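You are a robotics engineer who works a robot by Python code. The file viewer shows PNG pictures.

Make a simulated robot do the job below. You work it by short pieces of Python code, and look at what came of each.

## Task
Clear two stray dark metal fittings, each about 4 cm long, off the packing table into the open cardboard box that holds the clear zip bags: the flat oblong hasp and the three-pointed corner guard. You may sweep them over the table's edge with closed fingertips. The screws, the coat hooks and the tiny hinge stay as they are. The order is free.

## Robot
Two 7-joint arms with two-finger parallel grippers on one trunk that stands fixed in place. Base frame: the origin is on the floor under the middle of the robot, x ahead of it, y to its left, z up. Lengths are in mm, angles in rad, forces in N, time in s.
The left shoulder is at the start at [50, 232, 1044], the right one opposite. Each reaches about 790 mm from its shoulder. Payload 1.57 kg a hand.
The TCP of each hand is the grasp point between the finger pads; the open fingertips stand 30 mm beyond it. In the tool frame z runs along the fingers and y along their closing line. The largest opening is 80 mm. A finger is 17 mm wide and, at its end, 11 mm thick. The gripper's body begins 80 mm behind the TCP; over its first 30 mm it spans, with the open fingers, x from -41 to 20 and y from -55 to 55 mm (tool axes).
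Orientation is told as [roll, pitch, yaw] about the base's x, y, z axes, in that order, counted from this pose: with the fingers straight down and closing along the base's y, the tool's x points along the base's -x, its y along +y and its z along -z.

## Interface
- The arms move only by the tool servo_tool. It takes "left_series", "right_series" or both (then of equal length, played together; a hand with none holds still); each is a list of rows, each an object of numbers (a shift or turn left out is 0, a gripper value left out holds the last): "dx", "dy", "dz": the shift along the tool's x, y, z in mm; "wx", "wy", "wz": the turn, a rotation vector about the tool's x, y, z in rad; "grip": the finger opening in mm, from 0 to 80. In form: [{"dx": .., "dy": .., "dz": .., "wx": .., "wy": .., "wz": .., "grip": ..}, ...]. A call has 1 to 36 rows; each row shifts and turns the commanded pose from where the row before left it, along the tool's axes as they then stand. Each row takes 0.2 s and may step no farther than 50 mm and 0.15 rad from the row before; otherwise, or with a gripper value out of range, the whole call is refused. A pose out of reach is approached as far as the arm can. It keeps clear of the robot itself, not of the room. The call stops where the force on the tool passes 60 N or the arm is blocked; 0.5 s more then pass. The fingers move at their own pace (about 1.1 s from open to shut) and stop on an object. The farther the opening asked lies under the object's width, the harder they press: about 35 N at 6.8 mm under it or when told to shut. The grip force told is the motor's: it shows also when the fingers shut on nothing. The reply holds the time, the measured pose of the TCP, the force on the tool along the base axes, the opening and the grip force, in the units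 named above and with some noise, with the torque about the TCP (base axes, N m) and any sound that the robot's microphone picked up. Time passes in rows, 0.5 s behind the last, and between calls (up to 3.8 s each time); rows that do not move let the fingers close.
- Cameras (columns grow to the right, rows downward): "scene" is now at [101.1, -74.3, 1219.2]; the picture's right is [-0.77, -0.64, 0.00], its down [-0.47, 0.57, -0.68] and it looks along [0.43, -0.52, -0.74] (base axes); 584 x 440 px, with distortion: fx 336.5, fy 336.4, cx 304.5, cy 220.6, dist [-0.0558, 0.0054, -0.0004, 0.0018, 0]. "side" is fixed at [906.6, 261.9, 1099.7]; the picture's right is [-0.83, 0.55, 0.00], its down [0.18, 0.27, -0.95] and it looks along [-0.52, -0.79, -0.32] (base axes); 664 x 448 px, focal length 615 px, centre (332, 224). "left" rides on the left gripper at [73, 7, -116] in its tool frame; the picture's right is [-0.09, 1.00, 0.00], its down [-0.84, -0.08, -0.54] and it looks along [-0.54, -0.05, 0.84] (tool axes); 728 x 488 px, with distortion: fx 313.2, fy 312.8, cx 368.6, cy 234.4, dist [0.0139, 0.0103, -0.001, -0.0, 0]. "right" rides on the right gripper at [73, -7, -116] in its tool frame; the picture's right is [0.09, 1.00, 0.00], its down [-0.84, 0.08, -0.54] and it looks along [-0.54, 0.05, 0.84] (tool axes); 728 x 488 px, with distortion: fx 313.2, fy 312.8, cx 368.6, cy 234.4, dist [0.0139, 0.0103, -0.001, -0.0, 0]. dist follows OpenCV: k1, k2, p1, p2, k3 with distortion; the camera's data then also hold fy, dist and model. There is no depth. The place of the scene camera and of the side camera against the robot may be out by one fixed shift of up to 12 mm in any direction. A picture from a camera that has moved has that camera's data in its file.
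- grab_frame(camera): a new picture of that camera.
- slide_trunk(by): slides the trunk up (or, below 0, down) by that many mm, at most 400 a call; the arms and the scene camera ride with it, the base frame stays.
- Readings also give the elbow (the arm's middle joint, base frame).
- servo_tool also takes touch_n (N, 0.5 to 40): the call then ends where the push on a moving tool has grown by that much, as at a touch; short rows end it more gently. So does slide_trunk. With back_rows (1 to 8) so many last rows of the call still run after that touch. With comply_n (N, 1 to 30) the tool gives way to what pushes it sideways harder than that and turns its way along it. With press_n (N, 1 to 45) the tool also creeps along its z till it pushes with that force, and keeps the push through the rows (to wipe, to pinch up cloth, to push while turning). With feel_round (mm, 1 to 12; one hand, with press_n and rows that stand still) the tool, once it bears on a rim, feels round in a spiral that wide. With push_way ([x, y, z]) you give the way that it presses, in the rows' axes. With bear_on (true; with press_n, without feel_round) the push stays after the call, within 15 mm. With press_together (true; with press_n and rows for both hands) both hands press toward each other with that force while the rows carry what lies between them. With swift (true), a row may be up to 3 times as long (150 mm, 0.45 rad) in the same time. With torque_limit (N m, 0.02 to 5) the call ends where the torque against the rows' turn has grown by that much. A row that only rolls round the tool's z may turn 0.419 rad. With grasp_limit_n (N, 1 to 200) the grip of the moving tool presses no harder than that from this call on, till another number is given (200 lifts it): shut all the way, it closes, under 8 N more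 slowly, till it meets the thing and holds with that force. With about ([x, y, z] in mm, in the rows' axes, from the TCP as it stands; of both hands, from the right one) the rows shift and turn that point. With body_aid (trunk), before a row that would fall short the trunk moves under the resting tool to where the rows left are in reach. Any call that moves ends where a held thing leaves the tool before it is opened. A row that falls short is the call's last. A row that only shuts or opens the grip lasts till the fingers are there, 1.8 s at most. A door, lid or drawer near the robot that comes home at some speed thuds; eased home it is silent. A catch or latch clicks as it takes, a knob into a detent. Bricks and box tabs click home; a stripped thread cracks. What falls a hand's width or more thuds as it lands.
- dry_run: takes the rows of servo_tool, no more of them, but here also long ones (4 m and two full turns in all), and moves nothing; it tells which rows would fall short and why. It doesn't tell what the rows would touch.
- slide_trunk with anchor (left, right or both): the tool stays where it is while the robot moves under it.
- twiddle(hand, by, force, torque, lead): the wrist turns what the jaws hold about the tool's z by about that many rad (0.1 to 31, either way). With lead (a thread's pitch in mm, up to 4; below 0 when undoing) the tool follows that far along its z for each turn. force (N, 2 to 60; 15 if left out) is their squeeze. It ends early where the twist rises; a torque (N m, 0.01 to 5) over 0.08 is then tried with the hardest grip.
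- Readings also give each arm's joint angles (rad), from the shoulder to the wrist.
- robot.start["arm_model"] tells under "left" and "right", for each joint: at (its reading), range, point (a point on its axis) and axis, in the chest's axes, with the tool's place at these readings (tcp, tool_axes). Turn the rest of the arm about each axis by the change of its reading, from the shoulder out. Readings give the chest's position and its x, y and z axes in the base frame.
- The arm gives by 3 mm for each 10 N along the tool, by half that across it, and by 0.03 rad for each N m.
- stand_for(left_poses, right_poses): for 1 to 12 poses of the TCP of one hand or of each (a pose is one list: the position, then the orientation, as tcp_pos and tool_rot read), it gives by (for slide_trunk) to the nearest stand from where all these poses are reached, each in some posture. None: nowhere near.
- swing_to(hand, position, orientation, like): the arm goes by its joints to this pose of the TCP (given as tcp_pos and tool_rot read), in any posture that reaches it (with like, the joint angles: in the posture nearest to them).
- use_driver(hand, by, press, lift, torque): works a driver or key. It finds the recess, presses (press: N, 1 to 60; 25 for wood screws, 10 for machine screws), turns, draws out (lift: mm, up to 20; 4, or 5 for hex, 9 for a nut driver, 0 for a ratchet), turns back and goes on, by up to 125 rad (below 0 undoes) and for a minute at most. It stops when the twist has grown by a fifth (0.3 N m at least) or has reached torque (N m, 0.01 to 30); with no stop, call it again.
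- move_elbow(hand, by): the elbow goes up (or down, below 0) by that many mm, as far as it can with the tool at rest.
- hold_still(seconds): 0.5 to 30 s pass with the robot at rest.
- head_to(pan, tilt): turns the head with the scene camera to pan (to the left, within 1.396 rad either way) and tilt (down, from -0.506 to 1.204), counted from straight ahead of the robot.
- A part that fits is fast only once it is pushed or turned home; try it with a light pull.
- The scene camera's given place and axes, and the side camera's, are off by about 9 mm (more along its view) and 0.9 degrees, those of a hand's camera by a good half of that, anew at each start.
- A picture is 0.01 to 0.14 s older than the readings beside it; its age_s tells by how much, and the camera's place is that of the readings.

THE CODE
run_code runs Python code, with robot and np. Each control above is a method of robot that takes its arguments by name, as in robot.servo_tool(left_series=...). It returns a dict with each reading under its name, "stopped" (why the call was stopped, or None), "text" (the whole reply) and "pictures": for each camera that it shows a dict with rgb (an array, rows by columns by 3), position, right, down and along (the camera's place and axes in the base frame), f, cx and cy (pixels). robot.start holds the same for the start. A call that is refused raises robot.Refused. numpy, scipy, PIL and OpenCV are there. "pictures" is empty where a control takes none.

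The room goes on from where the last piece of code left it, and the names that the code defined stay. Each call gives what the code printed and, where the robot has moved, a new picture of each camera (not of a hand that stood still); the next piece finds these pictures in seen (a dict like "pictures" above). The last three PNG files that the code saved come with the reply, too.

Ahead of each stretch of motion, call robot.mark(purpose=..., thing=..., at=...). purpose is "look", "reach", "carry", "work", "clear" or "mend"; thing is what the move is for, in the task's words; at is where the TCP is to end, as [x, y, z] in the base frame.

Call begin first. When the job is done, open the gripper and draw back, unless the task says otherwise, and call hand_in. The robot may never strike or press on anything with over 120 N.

Request:
begin()

```text
The code runs in /workdir/runs/start0.
t: 0.0
left_tcp_pos: [403.1, -76.1, 1034.5]
left_tool_rot: [0.0, 0.001, -0.002]
left_force: [0.1, -0.1, -0.7]
left_moment: [-0.02, -0.01, -0.03]
left_opening: 79.8
left_finger_force: 0.1
left_joint angles: [1.96, -0.103, -1.381, 1.136, -1.271, 1.857, -1.822]
left_elbow: [317.5, 181.7, 1157.0]
right_tcp_pos: [57.0, -587.2, 938.4]
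right_tool_rot: [-0.001, 0.001, -0.001]
right_force: [-0.6, 0.3, 0.3]
right_moment: [-0.03, -0.02, 0.01]
right_opening: 80.2
right_finger_force: 0.1
right_joint angles: [2.019, 0.522, 1.26, 1.897, 1.182, 1.517, 0.674]
right_elbow: [268.7, -397.1, 1156.7]
trunk travel left (down, up): [-213.0, 230.0]
chest position: [-0.3, 1.0, 1044.3]
chest axes: [[1.0, -0.0004, 0.0], [0.0004, 1.0, 0.0], [0.0, 0.0, 1.0]]
head pan, tilt: [-0.881, 0.827]
at 0 s; pictures: scene, right, left, side
```

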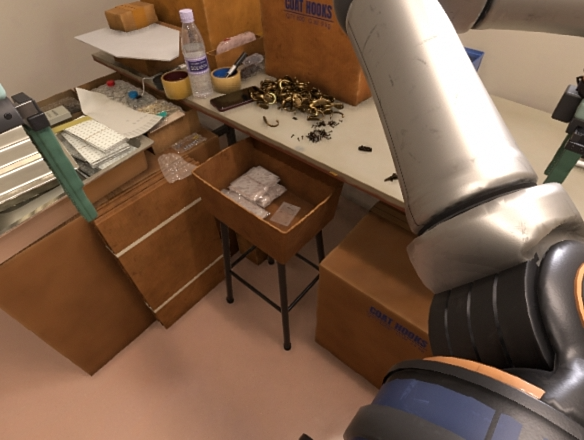

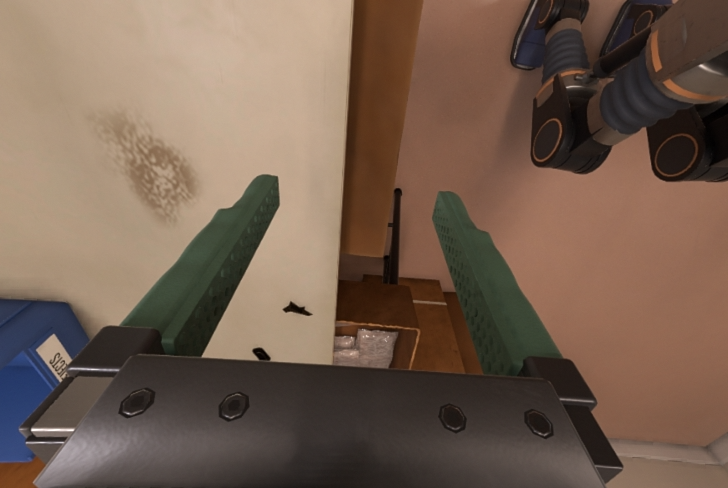

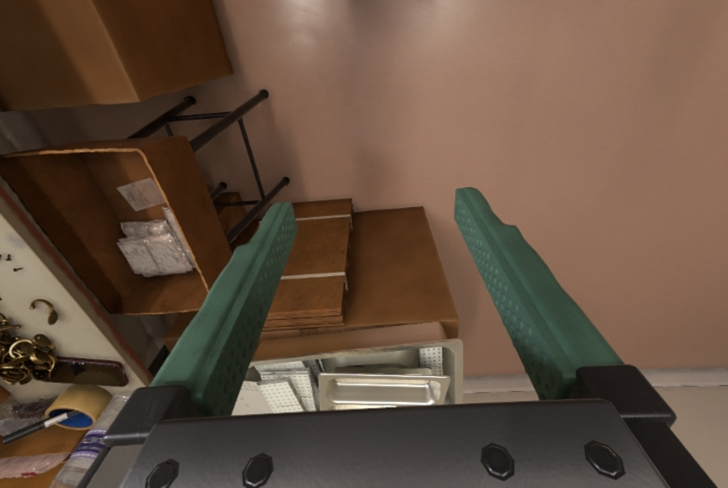

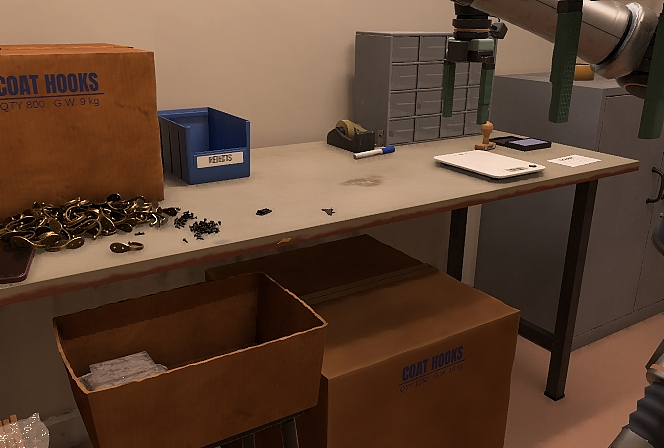

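```python
import cv2, json
from PIL import Image
S=robot.start
print(S.keys())
P=S['pictures']
for k,v in P.items():
    print(k,{a:b for a,b in v.items() if a!='rgb'})
print(S['arm_model'])
def crop(img,x0,y0,x1,y1,s,name):
    c=cv2.resize(np.asarray(img)[y0:y1,x0:x1],None,fx=s,fy=s,interpolation=cv2.INTER_CUBIC)
    Image.fromarray(c).save(name)
crop(P['scene']['rgb'],180,70,420,270,5,'a.png')
crop(P['side']['rgb'],0,160,400,448,3,'b.png')
crop(P['right']['rgb'],220,260,460,380,5,'c.png')
```

```text
dict_keys(['stopped', 'text', 't', 'left_tcp_pos', 'left_tool_rot', 'left_force', 'left_moment', 'left_opening', 'left_finger_force', 'left_joint angles', 'left_elbow', 'right_tcp_pos', 'right_tool_rot', 'right_force', 'right_moment', 'right_opening', 'right_finger_force', 'right_joint angles', 'right_elbow', 'trunk travel left (down, up)', 'chest position', 'chest axes', 'head pan, tilt', 'pictures', 'arm_model'])
scene {'position': array([ 101.1,  -74.3, 1219.2]), 'right': array([-0.7723, -0.6352,  0.    ]), 'down': array([-0.4674,  0.5683, -0.6772]), 'along': array([ 0.4302, -0.523 , -0.7358]), 'f': 336.5, 'cx': 304.5, 'cy': 220.6, 'fy': 336.4, 'dist': array([-0.0558,  0.0054, -0.0004,  0.0018,  0.    ]), 'model': 'radial', 'age_s': 0.02}
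right {'position': array([ -16.7, -594. , 1055.9]), 'right': array([-9.270e-02,  9.957e-01,  4.000e-04]), 'down': array([0.8368, 0.0777, 0.542 ]), 'along': array([ 0.5396,  0.0506, -0.8404]), 'f': 313.2, 'cx': 368.6, 'cy': 234.4, 'fy': 312.8, 'dist': array([ 0.0139,  0.0103, -0.001 , -0.    ,  0.    ]), 'model': 'radial', 'age_s': 0.021}
left {'position': array([ 330.8,  -71.3, 1151.3]), 'right': array([ 0.0919,  0.9957, -0.0017]), 'down': array([ 0.8358, -0.0762,  0.5438]), 'along': array([ 0.5413, -0.0513, -0.8393]), 'f': 313.2, 'cx': 368.6, 'cy': 234.4, 'fy': 312.8, 'dist': array([ 0.0139,  0.0103, -0.001 , -0.    ,  0.    ]), 'model': 'radial', 'age_s': 0.018}
side {'position': array([ 906.6,  261.9, 1099.7]), 'right': array([-0.8326,  0.5539,  0.    ]), 'down': array([ 0.1773,  0.2665, -0.9474]), 'along': array([-0.5248, -0.7888, -0.32  ]), 'f': 615.4, 'cx': 332.0, 'cy': 224.0, 'age_s': 0.077}
{'left': {'at': [1.95983, -0.10263, -1.38056, 1.13551, -1.2699, 1.85738, -1.82125], 'range': [[-1.15192, 2.96706], [-0.40143, 2.56563], [-2.56563, 2.56563], [0.03491, 2.51327], [-2.86234, 2.86234], [-2.00713, 2.00713], [-3.00197, 3.00197]], 'point': [[50.0, 167.7, 0.0], [50.0, 232.1, 0.0], [131.3, 223.0, 33.3], [317.8, 182.4, 113.9], [357.6, 104.1, 145.4], [403.9, -75.9, 200.2], [403.9, -76.0, 145.2]], 'axis': [[0.0, -1.0, 0.0], [-0.3793, 0.0, 0.9253], [-0.9204, 0.1024, -0.3773], [0.3546, -0.1881, -0.9159], [-0.2388, 0.9289, -0.2831], [0.9685, 0.249, 0.0002], [-0.0003, 0.0004, 1.0]], 'slides': [False, False, False, False, False, False, False], 'tcp': [404.0, -76.0, -9.8], 'tool_axes': [[-1.0, -0.0012, -0.0003], [-0.0012, 1.0, -0.0004], [0.0003, -0.0004, -1.0]]}, 'right': {'at': [2.02022, 0.52203, 1.2596, 1.89647, 1.18141, 1.51617, 0.67282], 'range': [[-1.15192, 2.96706], [-0.40143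, 2.56563], [-2.56563, 2.56563], [0.03491, 2.51327], [-2.86234, 2.86234], [-2.00713, 2.00713], [-3.00197, 3.00197]], 'point': [[50.0, -167.7, 0.0], [50.0, -232.1, 0.0], [119.0, -276.1, 33.3], [268.7, -395.4, 112.3], [208.7, -466.9, 114.9], [57.4, -587.5, 104.3], [57.4, -587.5, 49.3]], 'axis': [[0.0, -1.0, 0.0], [0.4344, 0.0, -0.9007], [0.7808, -0.4986, 0.3766], [0.2761, -0.2654, -0.9238], [-0.7808, -0.6223, -0.0546], [0.6233, -0.782, 0.0001], [0.0001, 0.0, -1.0]], 'slides': [False, False, False, False, False, False, False], 'tcp': [57.4, -587.5, -105.7], 'tool_axes': [[-1.0, 0.0, -0.0001], [0.0, 1.0, 0.0], [0.0001, 0.0, -1.0]]}}
at 0 s; pictures: a.png, b.png, c.png
```

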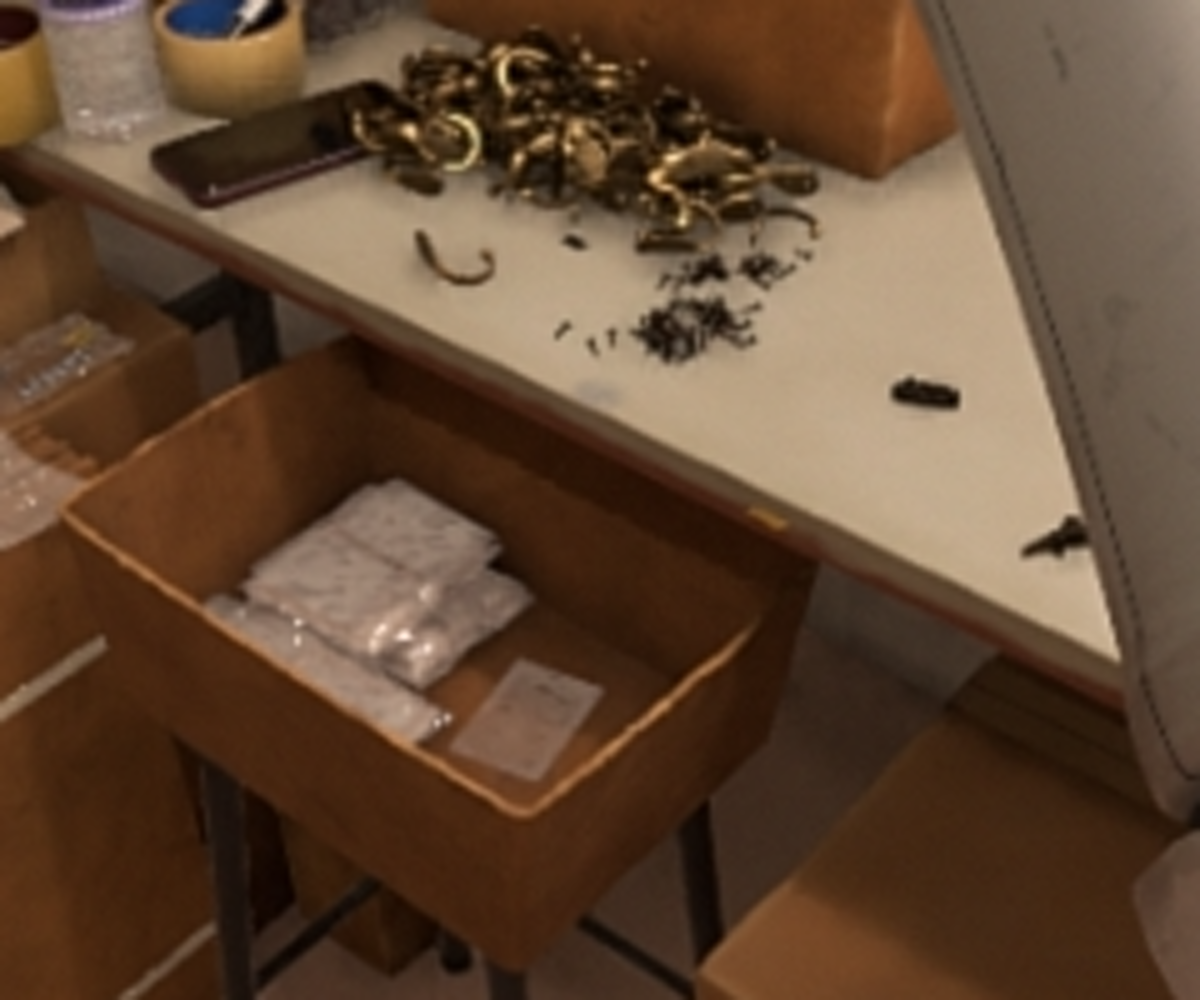

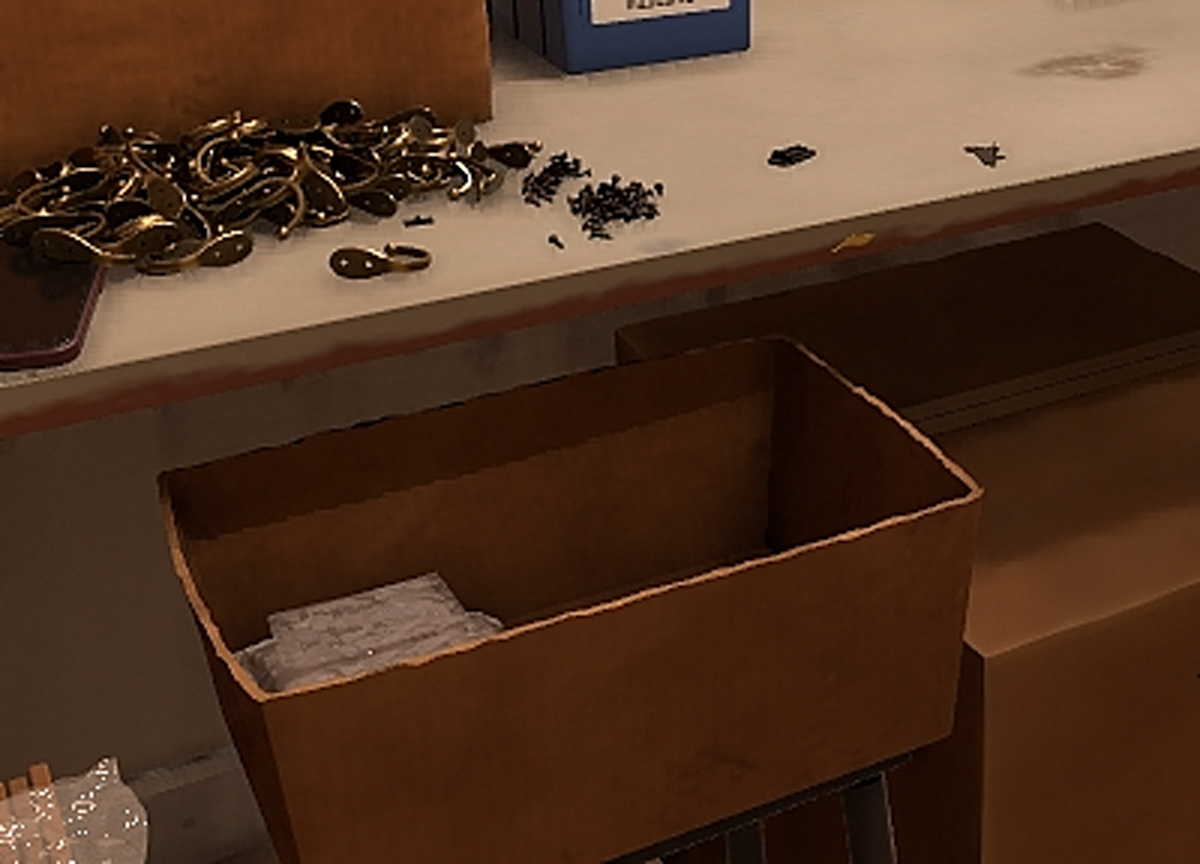

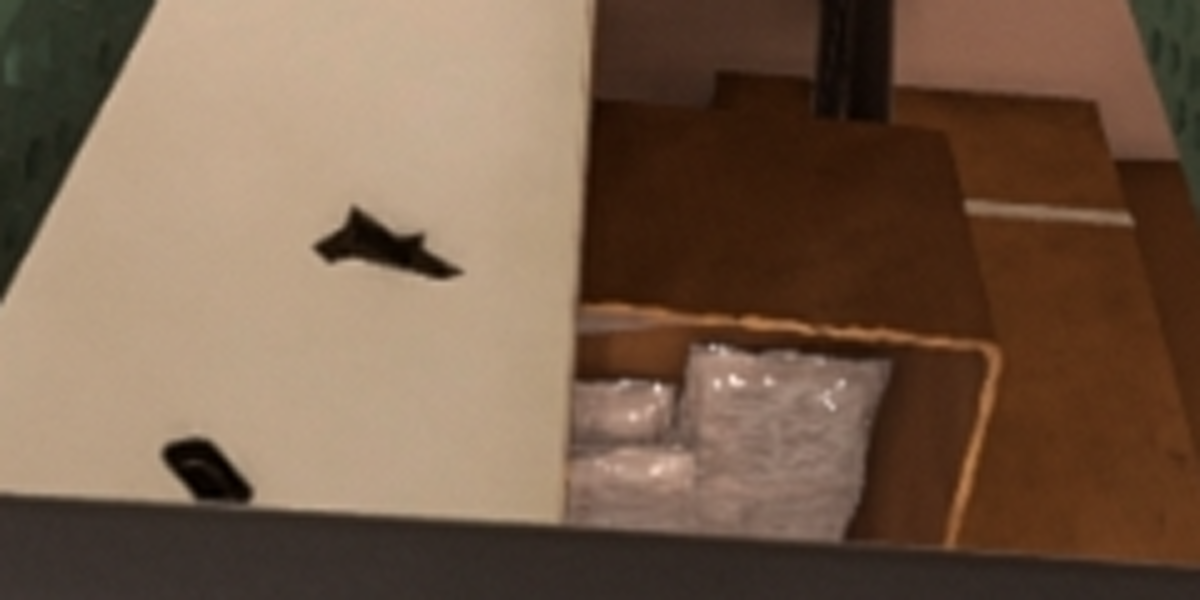

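```python
def Kd(c):
    K=np.array([[c['f'],0,c['cx']],[0,c.get('fy',c['f']),c['cy']],[0,0,1.]])
    return K,np.array(c.get('dist',np.zeros(5)),float)
def ray(c,u,v):
    K,d=Kd(c)
    x,y=cv2.undistortPoints(np.array([[[u,v]]],float),K,d)[0,0]
    r=x*np.array(c['right'])+y*np.array(c['down'])+np.array(c['along'])
    return np.array(c['position'],float),r/np.linalg.norm(r)
def proj(c,p):
    K,d=Kd(c)
    p=np.atleast_2d(np.array(p,float))-c['position']
    q=np.stack([p@c['right'],p@c['down'],p@c['along']],1)
    return cv2.projectPoints(q,np.zeros(3),np.zeros(3),K,d)[0][:,0]
def tri(obs):
    A=np.zeros((3,3));b=np.zeros(3);R=[]
    for c,u,v in obs:
        o,r=ray(c,u,v);M=np.eye(3)-np.outer(r,r);A+=M;b+=M@o;R.append((o,M))
    p=np.linalg.solve(A,b)
    return p.round(1),[round(float(np.linalg.norm(M@(p-o))),1) for o,M in R]
def onz(c,u,v,z):
    o,r=ray(c,u,v);return (o+r*(z-o[2])/r[2]).round(1)
sc,sd,rc,lc=P['scene'],P['side'],P['right'],P['left']
A=lambda x,y:(sc,180+(x+.5)/5-.5,70+(y+.5)/5-.5)
B=lambda x,y:(sd,(x+.5)/3-.5,160+(y+.5)/3-.5)
C=lambda x,y:(rc,220+(x+.5)/5-.5,260+(y+.5)/5-.5)
print('hasp',tri([A(926,393),B(791,155),C(208,470)]), tri([A(926,393),B(791,155)]),tri([B(791,155),C(208,470)]),tri([A(926,393),C(208,470)]))
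print('guard',tri([A(1068,537),B(986,153),C(375,245)]),tri([B(986,153),C(375,245)]))
print('box near-right corner',tri([A(528,812),B(980,492),C(995,350),(lc,140,150)]))
print('box near-left corner',tri([A(63,511),B(265,697)]))
print('box far-left corner',tri([A(358,340),B(162,476)]))
print('hook',tri([A(455,270),B(385,260),(lc,43,308)]))
print('yellow',tri([A(768,518),B(853,242)]))
crop(lc['rgb'],0,120,260,420,4,'a.png')
```

```text
hasp (array([ 415.9, -709.1,  747.8]), [18.1, 11.4, 11.1]) (array([ 418.2, -686.3,  756.6]), [10.4, 10.4]) (array([ 407.2, -718.4,  754.6]), [1.1, 1.1]) (array([ 439.3, -725.5,  722.1]), [7.4, 7.4])
guard (array([ 309.8, -654.5,  747.6]), [15.8, 9.4, 11.1]) (array([ 301.9, -662.5,  754.8]), [2.3, 2.3])
box near-right corner (array([ 452.8, -444.6,  649.2]), [16.5, 7.6, 8.9, 9.5])
box near-left corner (array([ 791.6, -435.7,  653.9]), [13.2, 13.2])
box far-left corner (array([ 788.7, -654.8,  654.9]), [17.0, 17.0])
hook (array([ 674.2, -637.7,  760.2]), [22.1, 9.4, 14.0])
yellow (array([ 434.1, -582.9,  736.4]), [9.9, 9.9])
at 0 s; pictures: a.png
```

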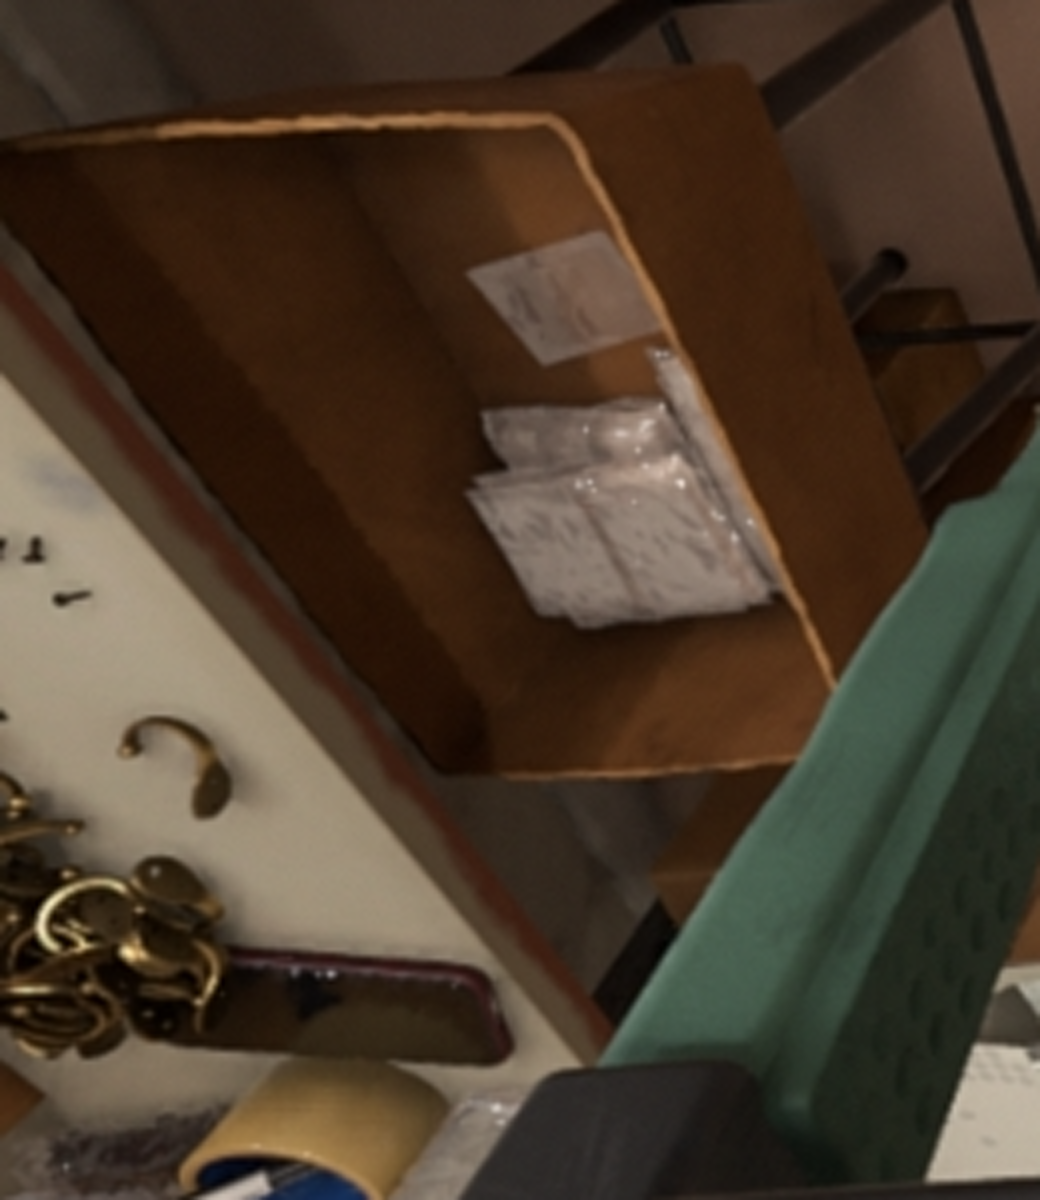

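```python
crop(sd['rgb'],420,0,664,160,5,'a.png')
crop(rc['rgb'],180,150,540,330,3,'b.png')
crop(sd['rgb'],90,190,350,270,5,'c.png')
for z in (750,):
    print('edge rc',[onz(rc,u,v,z) for u,v in [(352,5),(346,130),(339,260),(333,360)]])
    print('edge side',[onz(*B(u,v),z) for u,v in [(0,388),(600,268),(1200,148)]])
    print('screws side',[onz(*B(u,v),z) for u,v in [(660,190),(655,215),(600,235),(556,243),(575,160),(525,195),(418,222)]])
    print('screws scene',[onz(*A(u,v),z) for u,v in [(755,345),(760,310),(675,362),(592,347),(560,333),(812,255),(575,242)]])
    print('hasp',onz(*A(926,393),z),onz(*B(791,155),z),onz(*C(208,470),z))
    print('guard',onz(*A(1068,537),z),onz(*B(986,153),z),onz(*C(375,245),z))
print('box rim side',[onz(*B(u,v),650) for u,v in [(980,492),(785,338),(162,476),(265,697)]])
print('box rim rc',[onz(*C(u,v),650) for u,v in [(995,350),(585,308)]])
```

```text
edge rc [array([ -32. , -608.4,  750. ]), array([  63.5, -608.1,  750. ]), array([ 220.3, -608.3,  750. ]), array([ 418.1, -609.3,  750. ])]
edge side [array([ 859.6, -620.3,  750. ]), array([ 576.3, -613.2,  750. ]), array([ 175.6, -603.1,  750. ])]
screws side [array([ 496.9, -715.8,  750. ]), array([ 517.7, -675.7,  750. ]), array([ 556.7, -661.5,  750. ]), array([ 581.7, -662.7,  750. ]), array([ 517. , -799.9,  750. ]), array([ 567. , -751.3,  750. ]), array([ 634.2, -738.8,  750. ])]
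screws scene [array([ 499.8, -659.6,  750. ]), array([ 516.3, -686.3,  750. ]), array([ 521. , -623.2,  750. ]), array([ 560.4, -607.5,  750. ]), array([ 580.6, -606.8,  750. ]), array([ 526.3, -746. ,  750. ]), array([ 630.9, -676.8,  750. ])]
hasp [ 413.4 -679.   750. ] [ 399.7 -734.4  750. ] [ 412.  -719.4  750. ]
guard [ 308.8 -628.4  750. ] [ 295.1 -669.8  750. ] [ 309.7 -665.3  750. ]
box rim side [array([ 442.7, -451.2,  650. ]), array([ 433.1, -686.1,  650. ]), array([ 789.6, -703.2,  650. ]), array([ 792.9, -465.3,  650. ])]
box rim rc [array([ 451.6, -454. ,  650. ]), array([ 442.8, -611.4,  650. ])]
at 0 s; pictures: a.png, b.png, c.png
```

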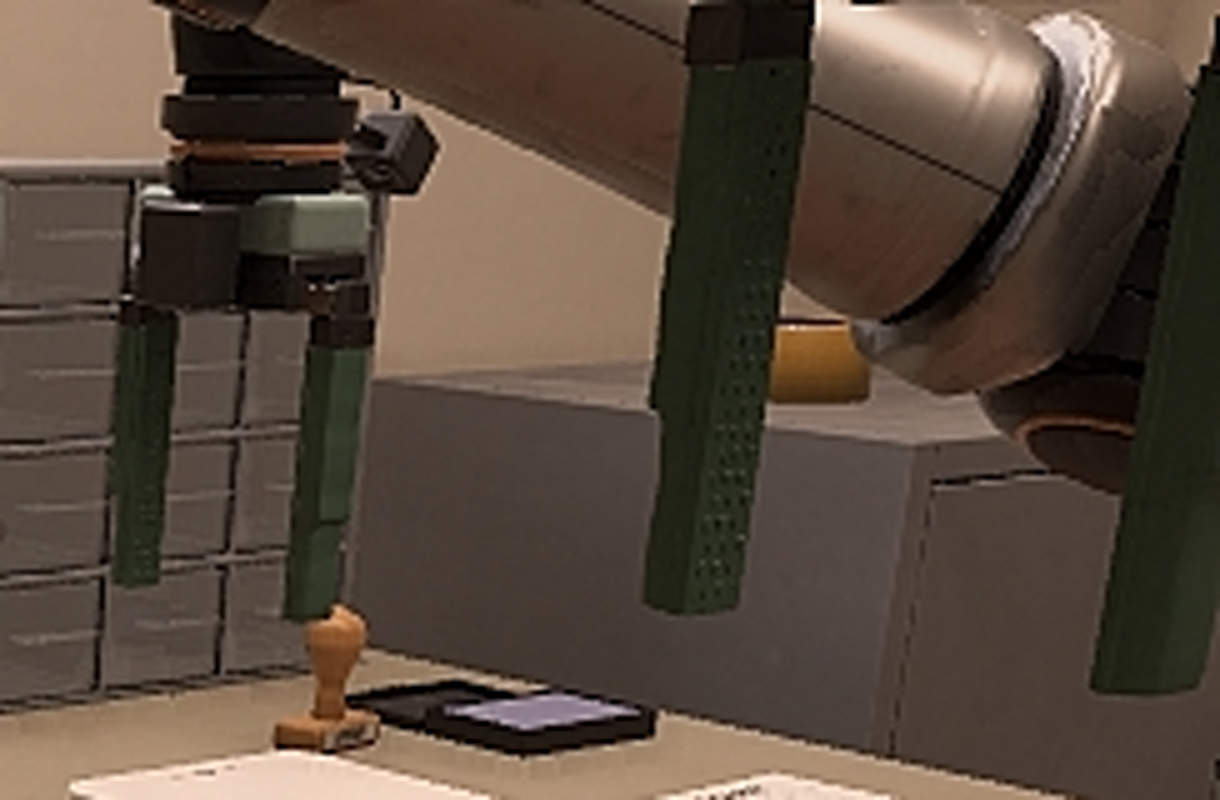

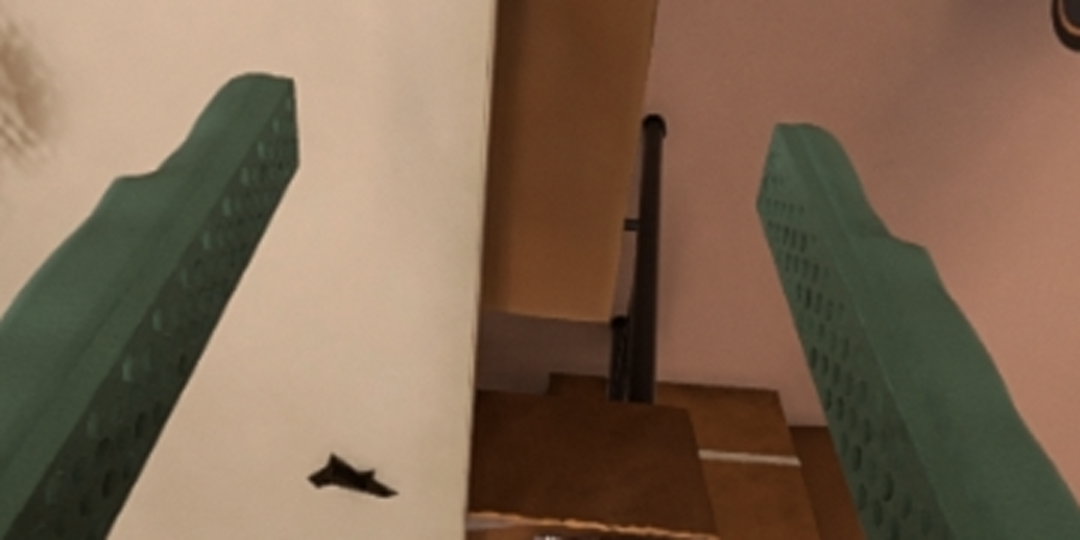

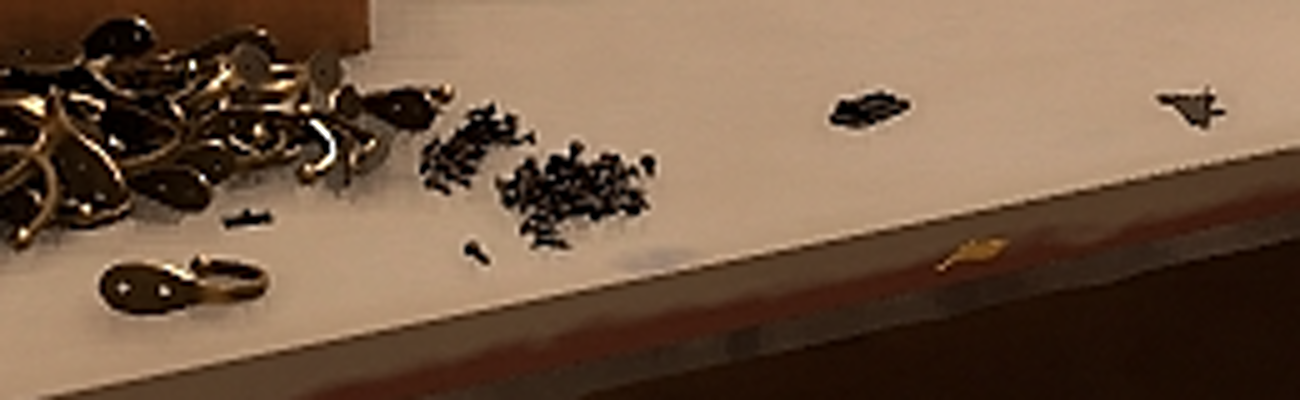

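```python
from scipy.spatial.transform import Rotation as Rot
from scipy.optimize import least_squares
R0=np.diag([-1.,1,-1])
def Rtool(rpy): return Rot.from_euler('xyz',rpy).as_matrix()@R0
def tp(r,hand,p): return np.array(r[hand+'_tcp_pos'])+Rtool(r[hand+'_tool_rot'])@np.array(p,float)
cor=[(8.5,-40,30),(-8.5,-40,30),(8.5,40,30),(-8.5,40,30)]
print((proj(rc,[tp(S,'right',p) for p in cor])-[180,150]+.5)*3-.5)
print((proj(sd,[tp(S,'right',p) for p in [(0,-45,30),(0,45,30)]]+[tp(S,'left',p) for p in [(0,-45,30),(0,45,30)]])-[420,0]+.5)*5-.5)
print(proj(sc,[tp(S,'right',p) for p in [(0,-45,30),(0,45,30)]]+[tp(S,'left',p) for p in [(0,-45,30),(0,45,30)]]))
print(proj(lc,[tp(S,'left',p) for p in cor]))
crop(sc['rgb'],0,80,200,260,5,'a.png')
crop(sc['rgb'],484,60,584,220,6,'b.png')
crop(lc['rgb'],200,150,560,330,3,'c.png')
```

```text
[[332.50765808  86.87279191]
 [336.56848809 176.39262434]
 [802.55848836 127.53514143]
 [780.9661258  212.64433971]]
[[ 100.50216407  594.77335866]
 [ 268.19258912  626.90492038]
 [ 630.00304411  600.45536537]
 [1065.25565937  670.49352856]]
[[557.75703601 164.56863427]
 [543.79218765 195.42125612]
 [ 91.13094787 197.12915734]
 [ -8.03972002 255.00258444]]
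[[293.13933432 188.98432833]
 [300.1262601  217.7706762 ]
 [451.46569613 175.80262964]
 [449.69162313 206.04587125]]
at 0 s; pictures: a.png, b.png, c.png
```

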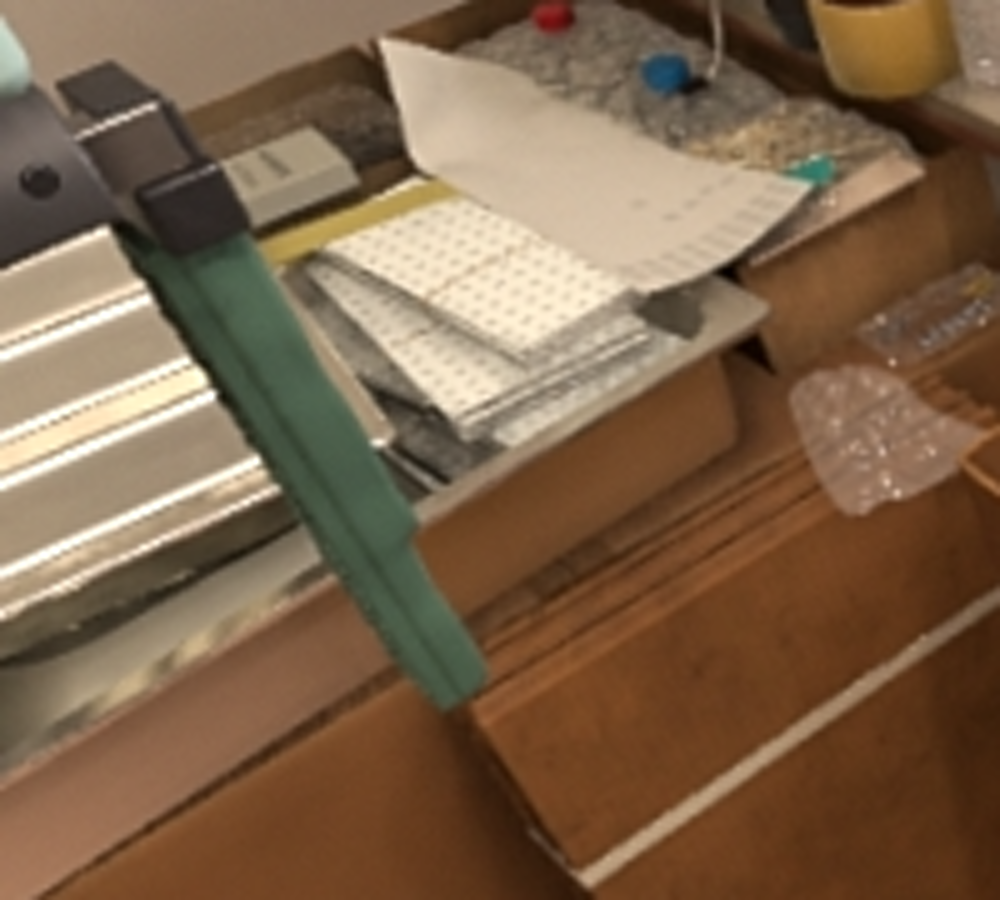

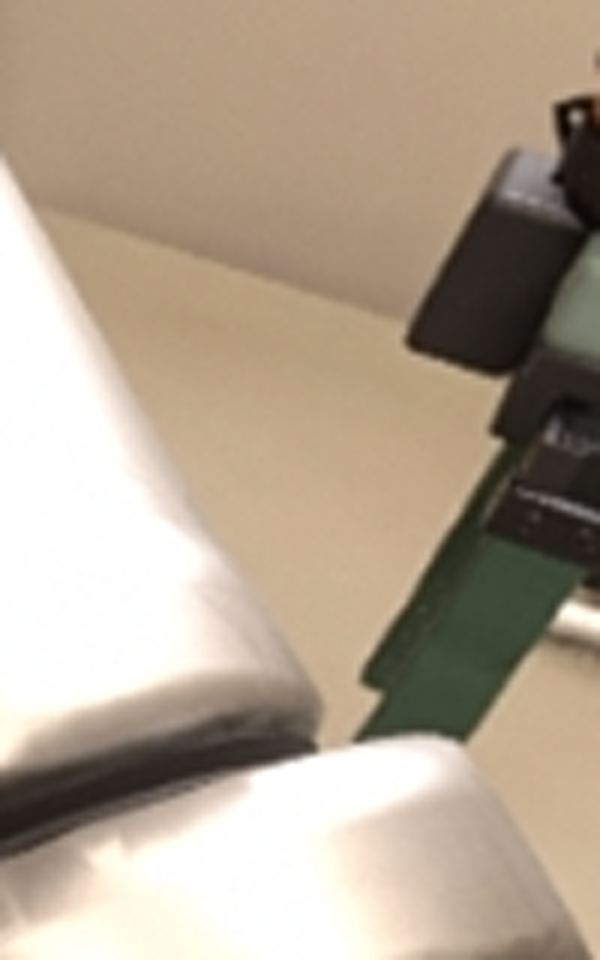

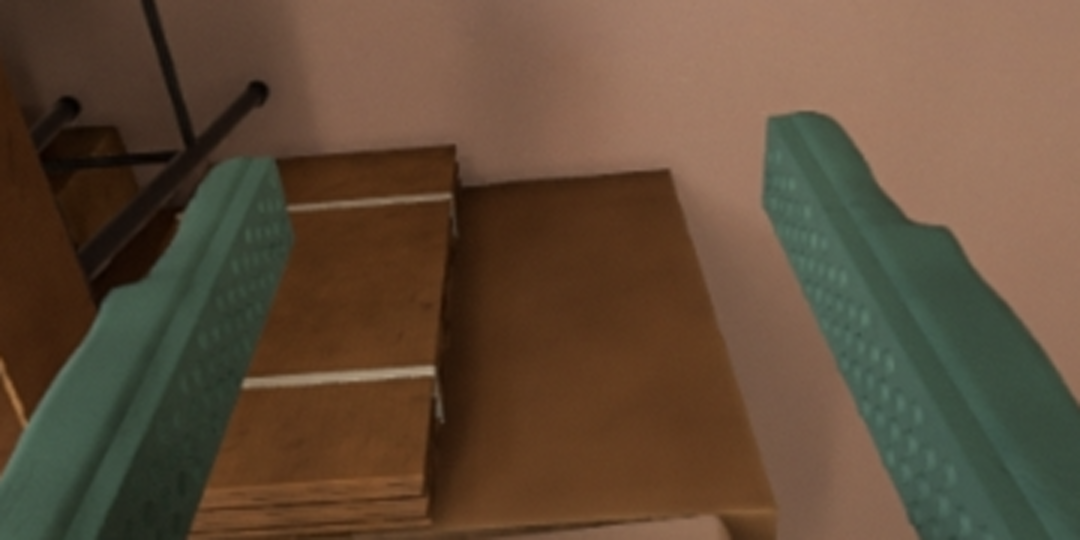

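```python
def adj(c,d):
    # d: 3 shift (camera axes, mm), 3 rotation (camera axes, rad)
    M=np.stack([c['right'],c['down'],c['along']],1).astype(float)
    U,_,Vt=np.linalg.svd(M);M=U@Vt
    M2=M@Rot.from_rotvec(d[3:]).as_matrix()
    o=dict(c);o['position']=np.array(c['position'])+M@d[:3];o['right'],o['down'],o['along']=M2.T
    return o
def uv(x,y,x0,y0,s): return (x0+(x+.5)/s-.5,y0+(y+.5)/s-.5)
known=[]
for p,q in zip(cor,[(293,79),(298,165),(777,124),(757,205)]): known.append(('right',rc,tp(S,'right',p),uv(*q,180,150,3),1.))
for p,q in zip(cor,[(273,159),(294,240),(769,118),(764,205)]): known.append(('left',lc,tp(S,'left',p),uv(*q,200,150,3),1.))
for h,p,q in [('right',(0,-45,30),(136,584)),('right',(0,45,30),(311,616)),('left',(0,-45,30),(692,606)),('left',(0,45,30),(1146,686))]:
    known.append(('side',sd,tp(S,h,p),uv(*q,420,0,5),1.))
known.append(('scene',sc,tp(S,'left',(8.5,-40,30)),uv(447,711,0,80,5),1.))
known.append(('scene',sc,tp(S,'right',(-8.5,-40,30)),uv(361,682,484,60,6),1.))
nm={id(sc):'scene',id(sd):'side',id(rc):'right',id(lc):'left'}
D=lambda x,y:(lc,*uv(x,y,0,120,4))
pts={'hasp':[A(926,393),B(791,155),C(208,470)],
 'guard':[A(1068,537),B(986,153),C(375,245)],
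 'guardtip':[A(1022,553),C(463,271)],
 'bnr':[A(528,812),B(980,492),C(995,350),D(560,122)],
 'bnl':[A(63,511),B(265,697)],
 'bfl':[B(162,476),D(440,772)],
 'hookplate':[A(424,245),B(355,263),D(211,790)],
 'yellow':[A(768,518),B(853,242)],
 'screw':[A(563,330),B(556,242),D(70,598)],
 'smudge':[A(600,392),B(665,244),D(55,480)],
 'bag1':[A(521,659),D(466,273)] ,
 'foot':[(sc,287.5,347),(lc,191,100)],
 'foot2':[(sc,230,300),(lc,264,93)],
}
del pts['bag1']
names=list(pts);cams=['scene','side','right','left']
sig={'scene':(7,.012),'side':(7,.012),'right':(3.5,.006),'left':(3.5,.006)}
def res(x):
    d={k:x[6*i:6*i+6] for i,k in enumerate(cams)};X=x[24:].reshape(-1,3);r=[]
    for k in cams: r+=list(d[k][:3]/sig[k][0])+list(d[k][3:]/sig[k][1])
    for k,c,p,q,s in known: r+=list((proj(adj(c,d[k]),p)[0]-q)/s)
    for n,p in zip(names,X):
        for c,u,v in pts[n]: r+=list(proj(adj(c,d[nm[id(c)]]),p)[0]-[u,v])
    return np.array(r)
x0=np.concatenate([np.zeros(24)]+[tri(pts[n])[0] for n in names])
f=least_squares(res,x0,x_scale=np.concatenate([np.tile([1,1,1,.002,.002,.002],4),np.ones(len(x0)-24)]),loss='soft_l1',f_scale=2)
CAL={k:f.x[6*i:6*i+6] for i,k in enumerate(cams)}
np.set_printoptions(suppress=True,precision=3,linewidth=160)
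print(CAL);print(res(f.x).round(1))
for n,p in zip(names,f.x[24:].reshape(-1,3)): print(n,p.round(1))
```

```text
{'scene': array([ -1.149, -12.165,  -4.482,   0.007,   0.012,   0.009]), 'side': array([-6.09 , -4.673,  7.07 , -0.01 , -0.003, -0.015]), 'right': array([ 5.17 , -0.624,  3.527, -0.009,  0.002, -0.004]), 'left': array([-0.817, -6.571,  6.351,  0.003,  0.002, -0.003])}
[ -0.2  -1.7  -0.6   0.6   1.    0.8  -0.9  -0.7   1.   -0.8  -0.3  -1.3   1.5  -0.2   1.   -1.6   0.3  -0.7  -0.2  -1.9   1.8   0.5   0.4  -0.5   0.3  -0.8
   0.7   1.1  -0.2  -1.2  -0.6   0.7   0.3  -1.5   0.6   0.8  -0.1  -0.7  -0.6   1.    0.4  -0.5  -0.6   0.2   0.6  -0.2  -0.7  -0.1   0.1  -0.4  -0.2  -0.5
   0.3   0.3   0.3   0.6  -0.3   0.7  -0.2  -0.1   0.1  -0.1  -0.   -0.1   0.1   0.5  -0.2   0.3  -0.3   0.   -0.4   0.2   0.5  -0.2  -0.4  -0.2   0.   -0.4
   0.1   0.1  -0.2  -0.3   0.2  -0.4   0.3   0.6   0.1   0.1  -0.    0.5   0.   -0.2   0.1   0.1  -0.1  -0.3  -0.1  -0.1   0.1  -0.2   0.7   0.1   0.2   0.1
   0.1   0.5   0.9 -60.9   1.8  -0.9  -1.3  10.4  -2.7   0.7]
hasp [ 420.3 -713.5  749.1]
guard [ 314.1 -658.8  749.4]
guardtip [ 323.2 -635.   749.1]
bnr [ 454.7 -446.   651.5]
bnl [ 798.8 -453.5  651.4]
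bfl [ 797.9 -683.6  649.9]
hookplate [ 698.9 -651.   756.8]
yellow [ 438.1 -604.5  732. ]
screw [ 596.4 -644.1  750.6]
smudge [ 546.2 -615.4  748.6]
foot [ 402.6 -391.6  542.2]
foot2 [ 384.  -217.3  699.2]
at 0 s; pictures: none, as the robot has not moved
```

```python
pts['foot']=[(sc,287.5,347),(lc,264,93)]
pts['foot2']=[(sc,230,300),(lc,286,181)]
x0=np.concatenate([np.zeros(24)]+[tri(pts[n])[0] for n in names])
f=least_squares(res,x0,x_scale=np.concatenate([np.tile([1,1,1,.002,.002,.002],4),np.ones(len(x0)-24)]),loss='soft_l1',f_scale=2)
CAL={k:f.x[6*i:6*i+6] for i,k in enumerate(cams)}
print(CAL);print(res(f.x).round(1))
for n,p in zip(names,f.x[24:].reshape(-1,3)): print(n,p.round(1))
def top(c,k,z,x0=240,x1=660,y0=-820,y1=-540,s=3,name=None,marks=()):
    c=adj(c,CAL[k])
    xs=np.arange(x0,x1,1/s);ys=np.arange(y1,y0,-1/s)
    X,Y=np.meshgrid(xs,ys);Pn=np.stack([X.ravel(),Y.ravel(),np.full(X.size,z)],1)-c['position']
    q=np.stack([Pn@c['right'],Pn@c['down'],Pn@c['along']],1)
    K,d=Kd(c);a=q[:,0]/q[:,2];b=q[:,1]/q[:,2];r2=a*a+b*b;rad=1+d[0]*r2+d[1]*r2*r2
    u=K[0,0]*(a*rad+2*d[2]*a*b+d[3]*(r2+2*a*a))+K[0,2];v=K[1,1]*(b*rad+d[2]*(r2+2*b*b)+2*d[3]*a*b)+K[1,2]
    u[q[:,2]<=0]=-99
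    im=cv2.remap(np.asarray(c['rgb']),u.reshape(X.shape).astype('f4'),v.reshape(X.shape).astype('f4'),cv2.INTER_CUBIC)
    ov=im.copy();g=20
    for x in range(int(np.ceil(x0/g))*g,int(x1),g):
        cv2.line(ov,(int((x-x0)*s),0),(int((x-x0)*s),im.shape[0]),(0,120,255),1)
    for y in range(int(np.ceil(y0/g))*g,int(y1),g):
        cv2.line(ov,(0,int((y1-y)*s)),(im.shape[1],int((y1-y)*s)),(0,120,255),1)
    im=cv2.addWeighted(im,.75,ov,.25,0)
    for x in range(int(np.ceil(x0/g))*g,int(x1),g): cv2.putText(im,str(x),(int((x-x0)*s)+2,12),0,.4,(0,255,255),1)
    for y in range(int(np.ceil(y0/g))*g,int(y1),g): cv2.putText(im,str(y),(2,int((y1-y)*s)-2),0,.4,(0,255,255),1)
    for m in marks:
        m=np.array(m);cv2.polylines(im,[np.stack([(m[:,0]-x0)*s,(y1-m[:,1])*s],1).round().astype('i4')],True,(255,0,0),1)
    if name: Image.fromarray(im).save(name)
    return im
sda=adj(sd,CAL['side']);rca=adj(rc,CAL['right'])
BOX=[onz(sda,*B(u,v)[1:],651) for u,v in [(980,492),(785,338),(162,476),(265,697)]];print(BOX)
print('edge rc',[onz(rca,u,v,748) for u,v in [(352,5),(346,130),(339,260),(333,360)]])
print('edge side',[onz(sda,*B(u,v)[1:],748) for u,v in [(0,388),(600,268),(1200,148)]])
top(sc,'scene',749,name='a.png',marks=[BOX]);top(sd,'side',749,name='b.png',marks=[BOX]);top(rc,'right',749,name='c.png',marks=[BOX]);
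```

```text
{'scene': array([ -2.677, -12.398,  -3.413,   0.007,   0.015,   0.01 ]), 'side': array([-6.048, -4.681,  7.177, -0.01 , -0.003, -0.015]), 'right': array([ 5.245, -0.551,  3.536, -0.009,  0.001, -0.004]), 'left': array([-0.705, -6.584,  6.308,  0.003,  0.002, -0.002])}
[-0.4 -1.8 -0.5  0.6  1.2  0.8 -0.9 -0.7  1.  -0.8 -0.3 -1.3  1.5 -0.2  1.  -1.5  0.2 -0.7 -0.2 -1.9  1.8  0.5  0.3 -0.4  0.3 -0.8  0.7  1.1 -0.2 -1.2 -0.6
  0.7  0.3 -1.4  0.5  0.9 -0.2 -0.7 -0.7  1.   0.4 -0.5 -0.6  0.2  0.6 -0.2 -0.6 -0.1 -0.2 -0.1 -0.1 -0.5  0.2  0.3  0.3  0.6 -0.3  0.7 -0.2 -0.   0.1 -0.1
 -0.1 -0.1  0.1  0.6 -0.2  0.3 -0.4  0.1 -0.4  0.1  0.5 -0.2 -0.5 -0.1  0.  -0.4  0.1  0.1 -0.2 -0.3  0.2 -0.4  0.3  0.5  0.1  0.1 -0.   0.5  0.  -0.2  0.1
  0.1 -0.1 -0.3 -0.1 -0.1  0.1 -0.3  0.6  0.1  0.2  0.1  0.1  0.5  0.1 -0.2  0.2 -0.1  0.  -0.1  0.1 -0. ]
hasp [ 420.1 -713.7  749.1]
guard [ 313.9 -658.9  749.4]
guardtip [ 323.  -635.1  749.1]
bnr [ 454.4 -446.3  651.4]
bnl [ 798.5 -454.9  650.6]
bfl [ 797.8 -684.4  649.6]
hookplate [ 698.6 -651.9  756.5]
yellow [ 437.8 -605.   731.8]
screw [ 596.1 -644.8  750.3]
smudge [ 545.8 -616.   748.4]
foot [ 471.1 -441.1  -14.4]
foot2 [ 802.2 -450.9  -41.8]
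[array([ 453.3, -446.9,  651. ]), array([ 449.3, -671. ,  651. ]), array([ 798.1, -680.2,  651. ]), array([ 798.6, -454.6,  651. ])]
edge rc [array([ -28.2, -603.1,  748. ]), array([  67.2, -602.5,  748. ]), array([ 224.8, -602.1,  748. ]), array([ 425.7, -602.5,  748. ])]
edge side [array([ 865.9, -603.1,  748. ]), array([ 588.3, -602.4,  748. ]), array([ 190.8, -601.5,  748. ])]
at 0 s; pictures: a.png, b.png, c.png
```

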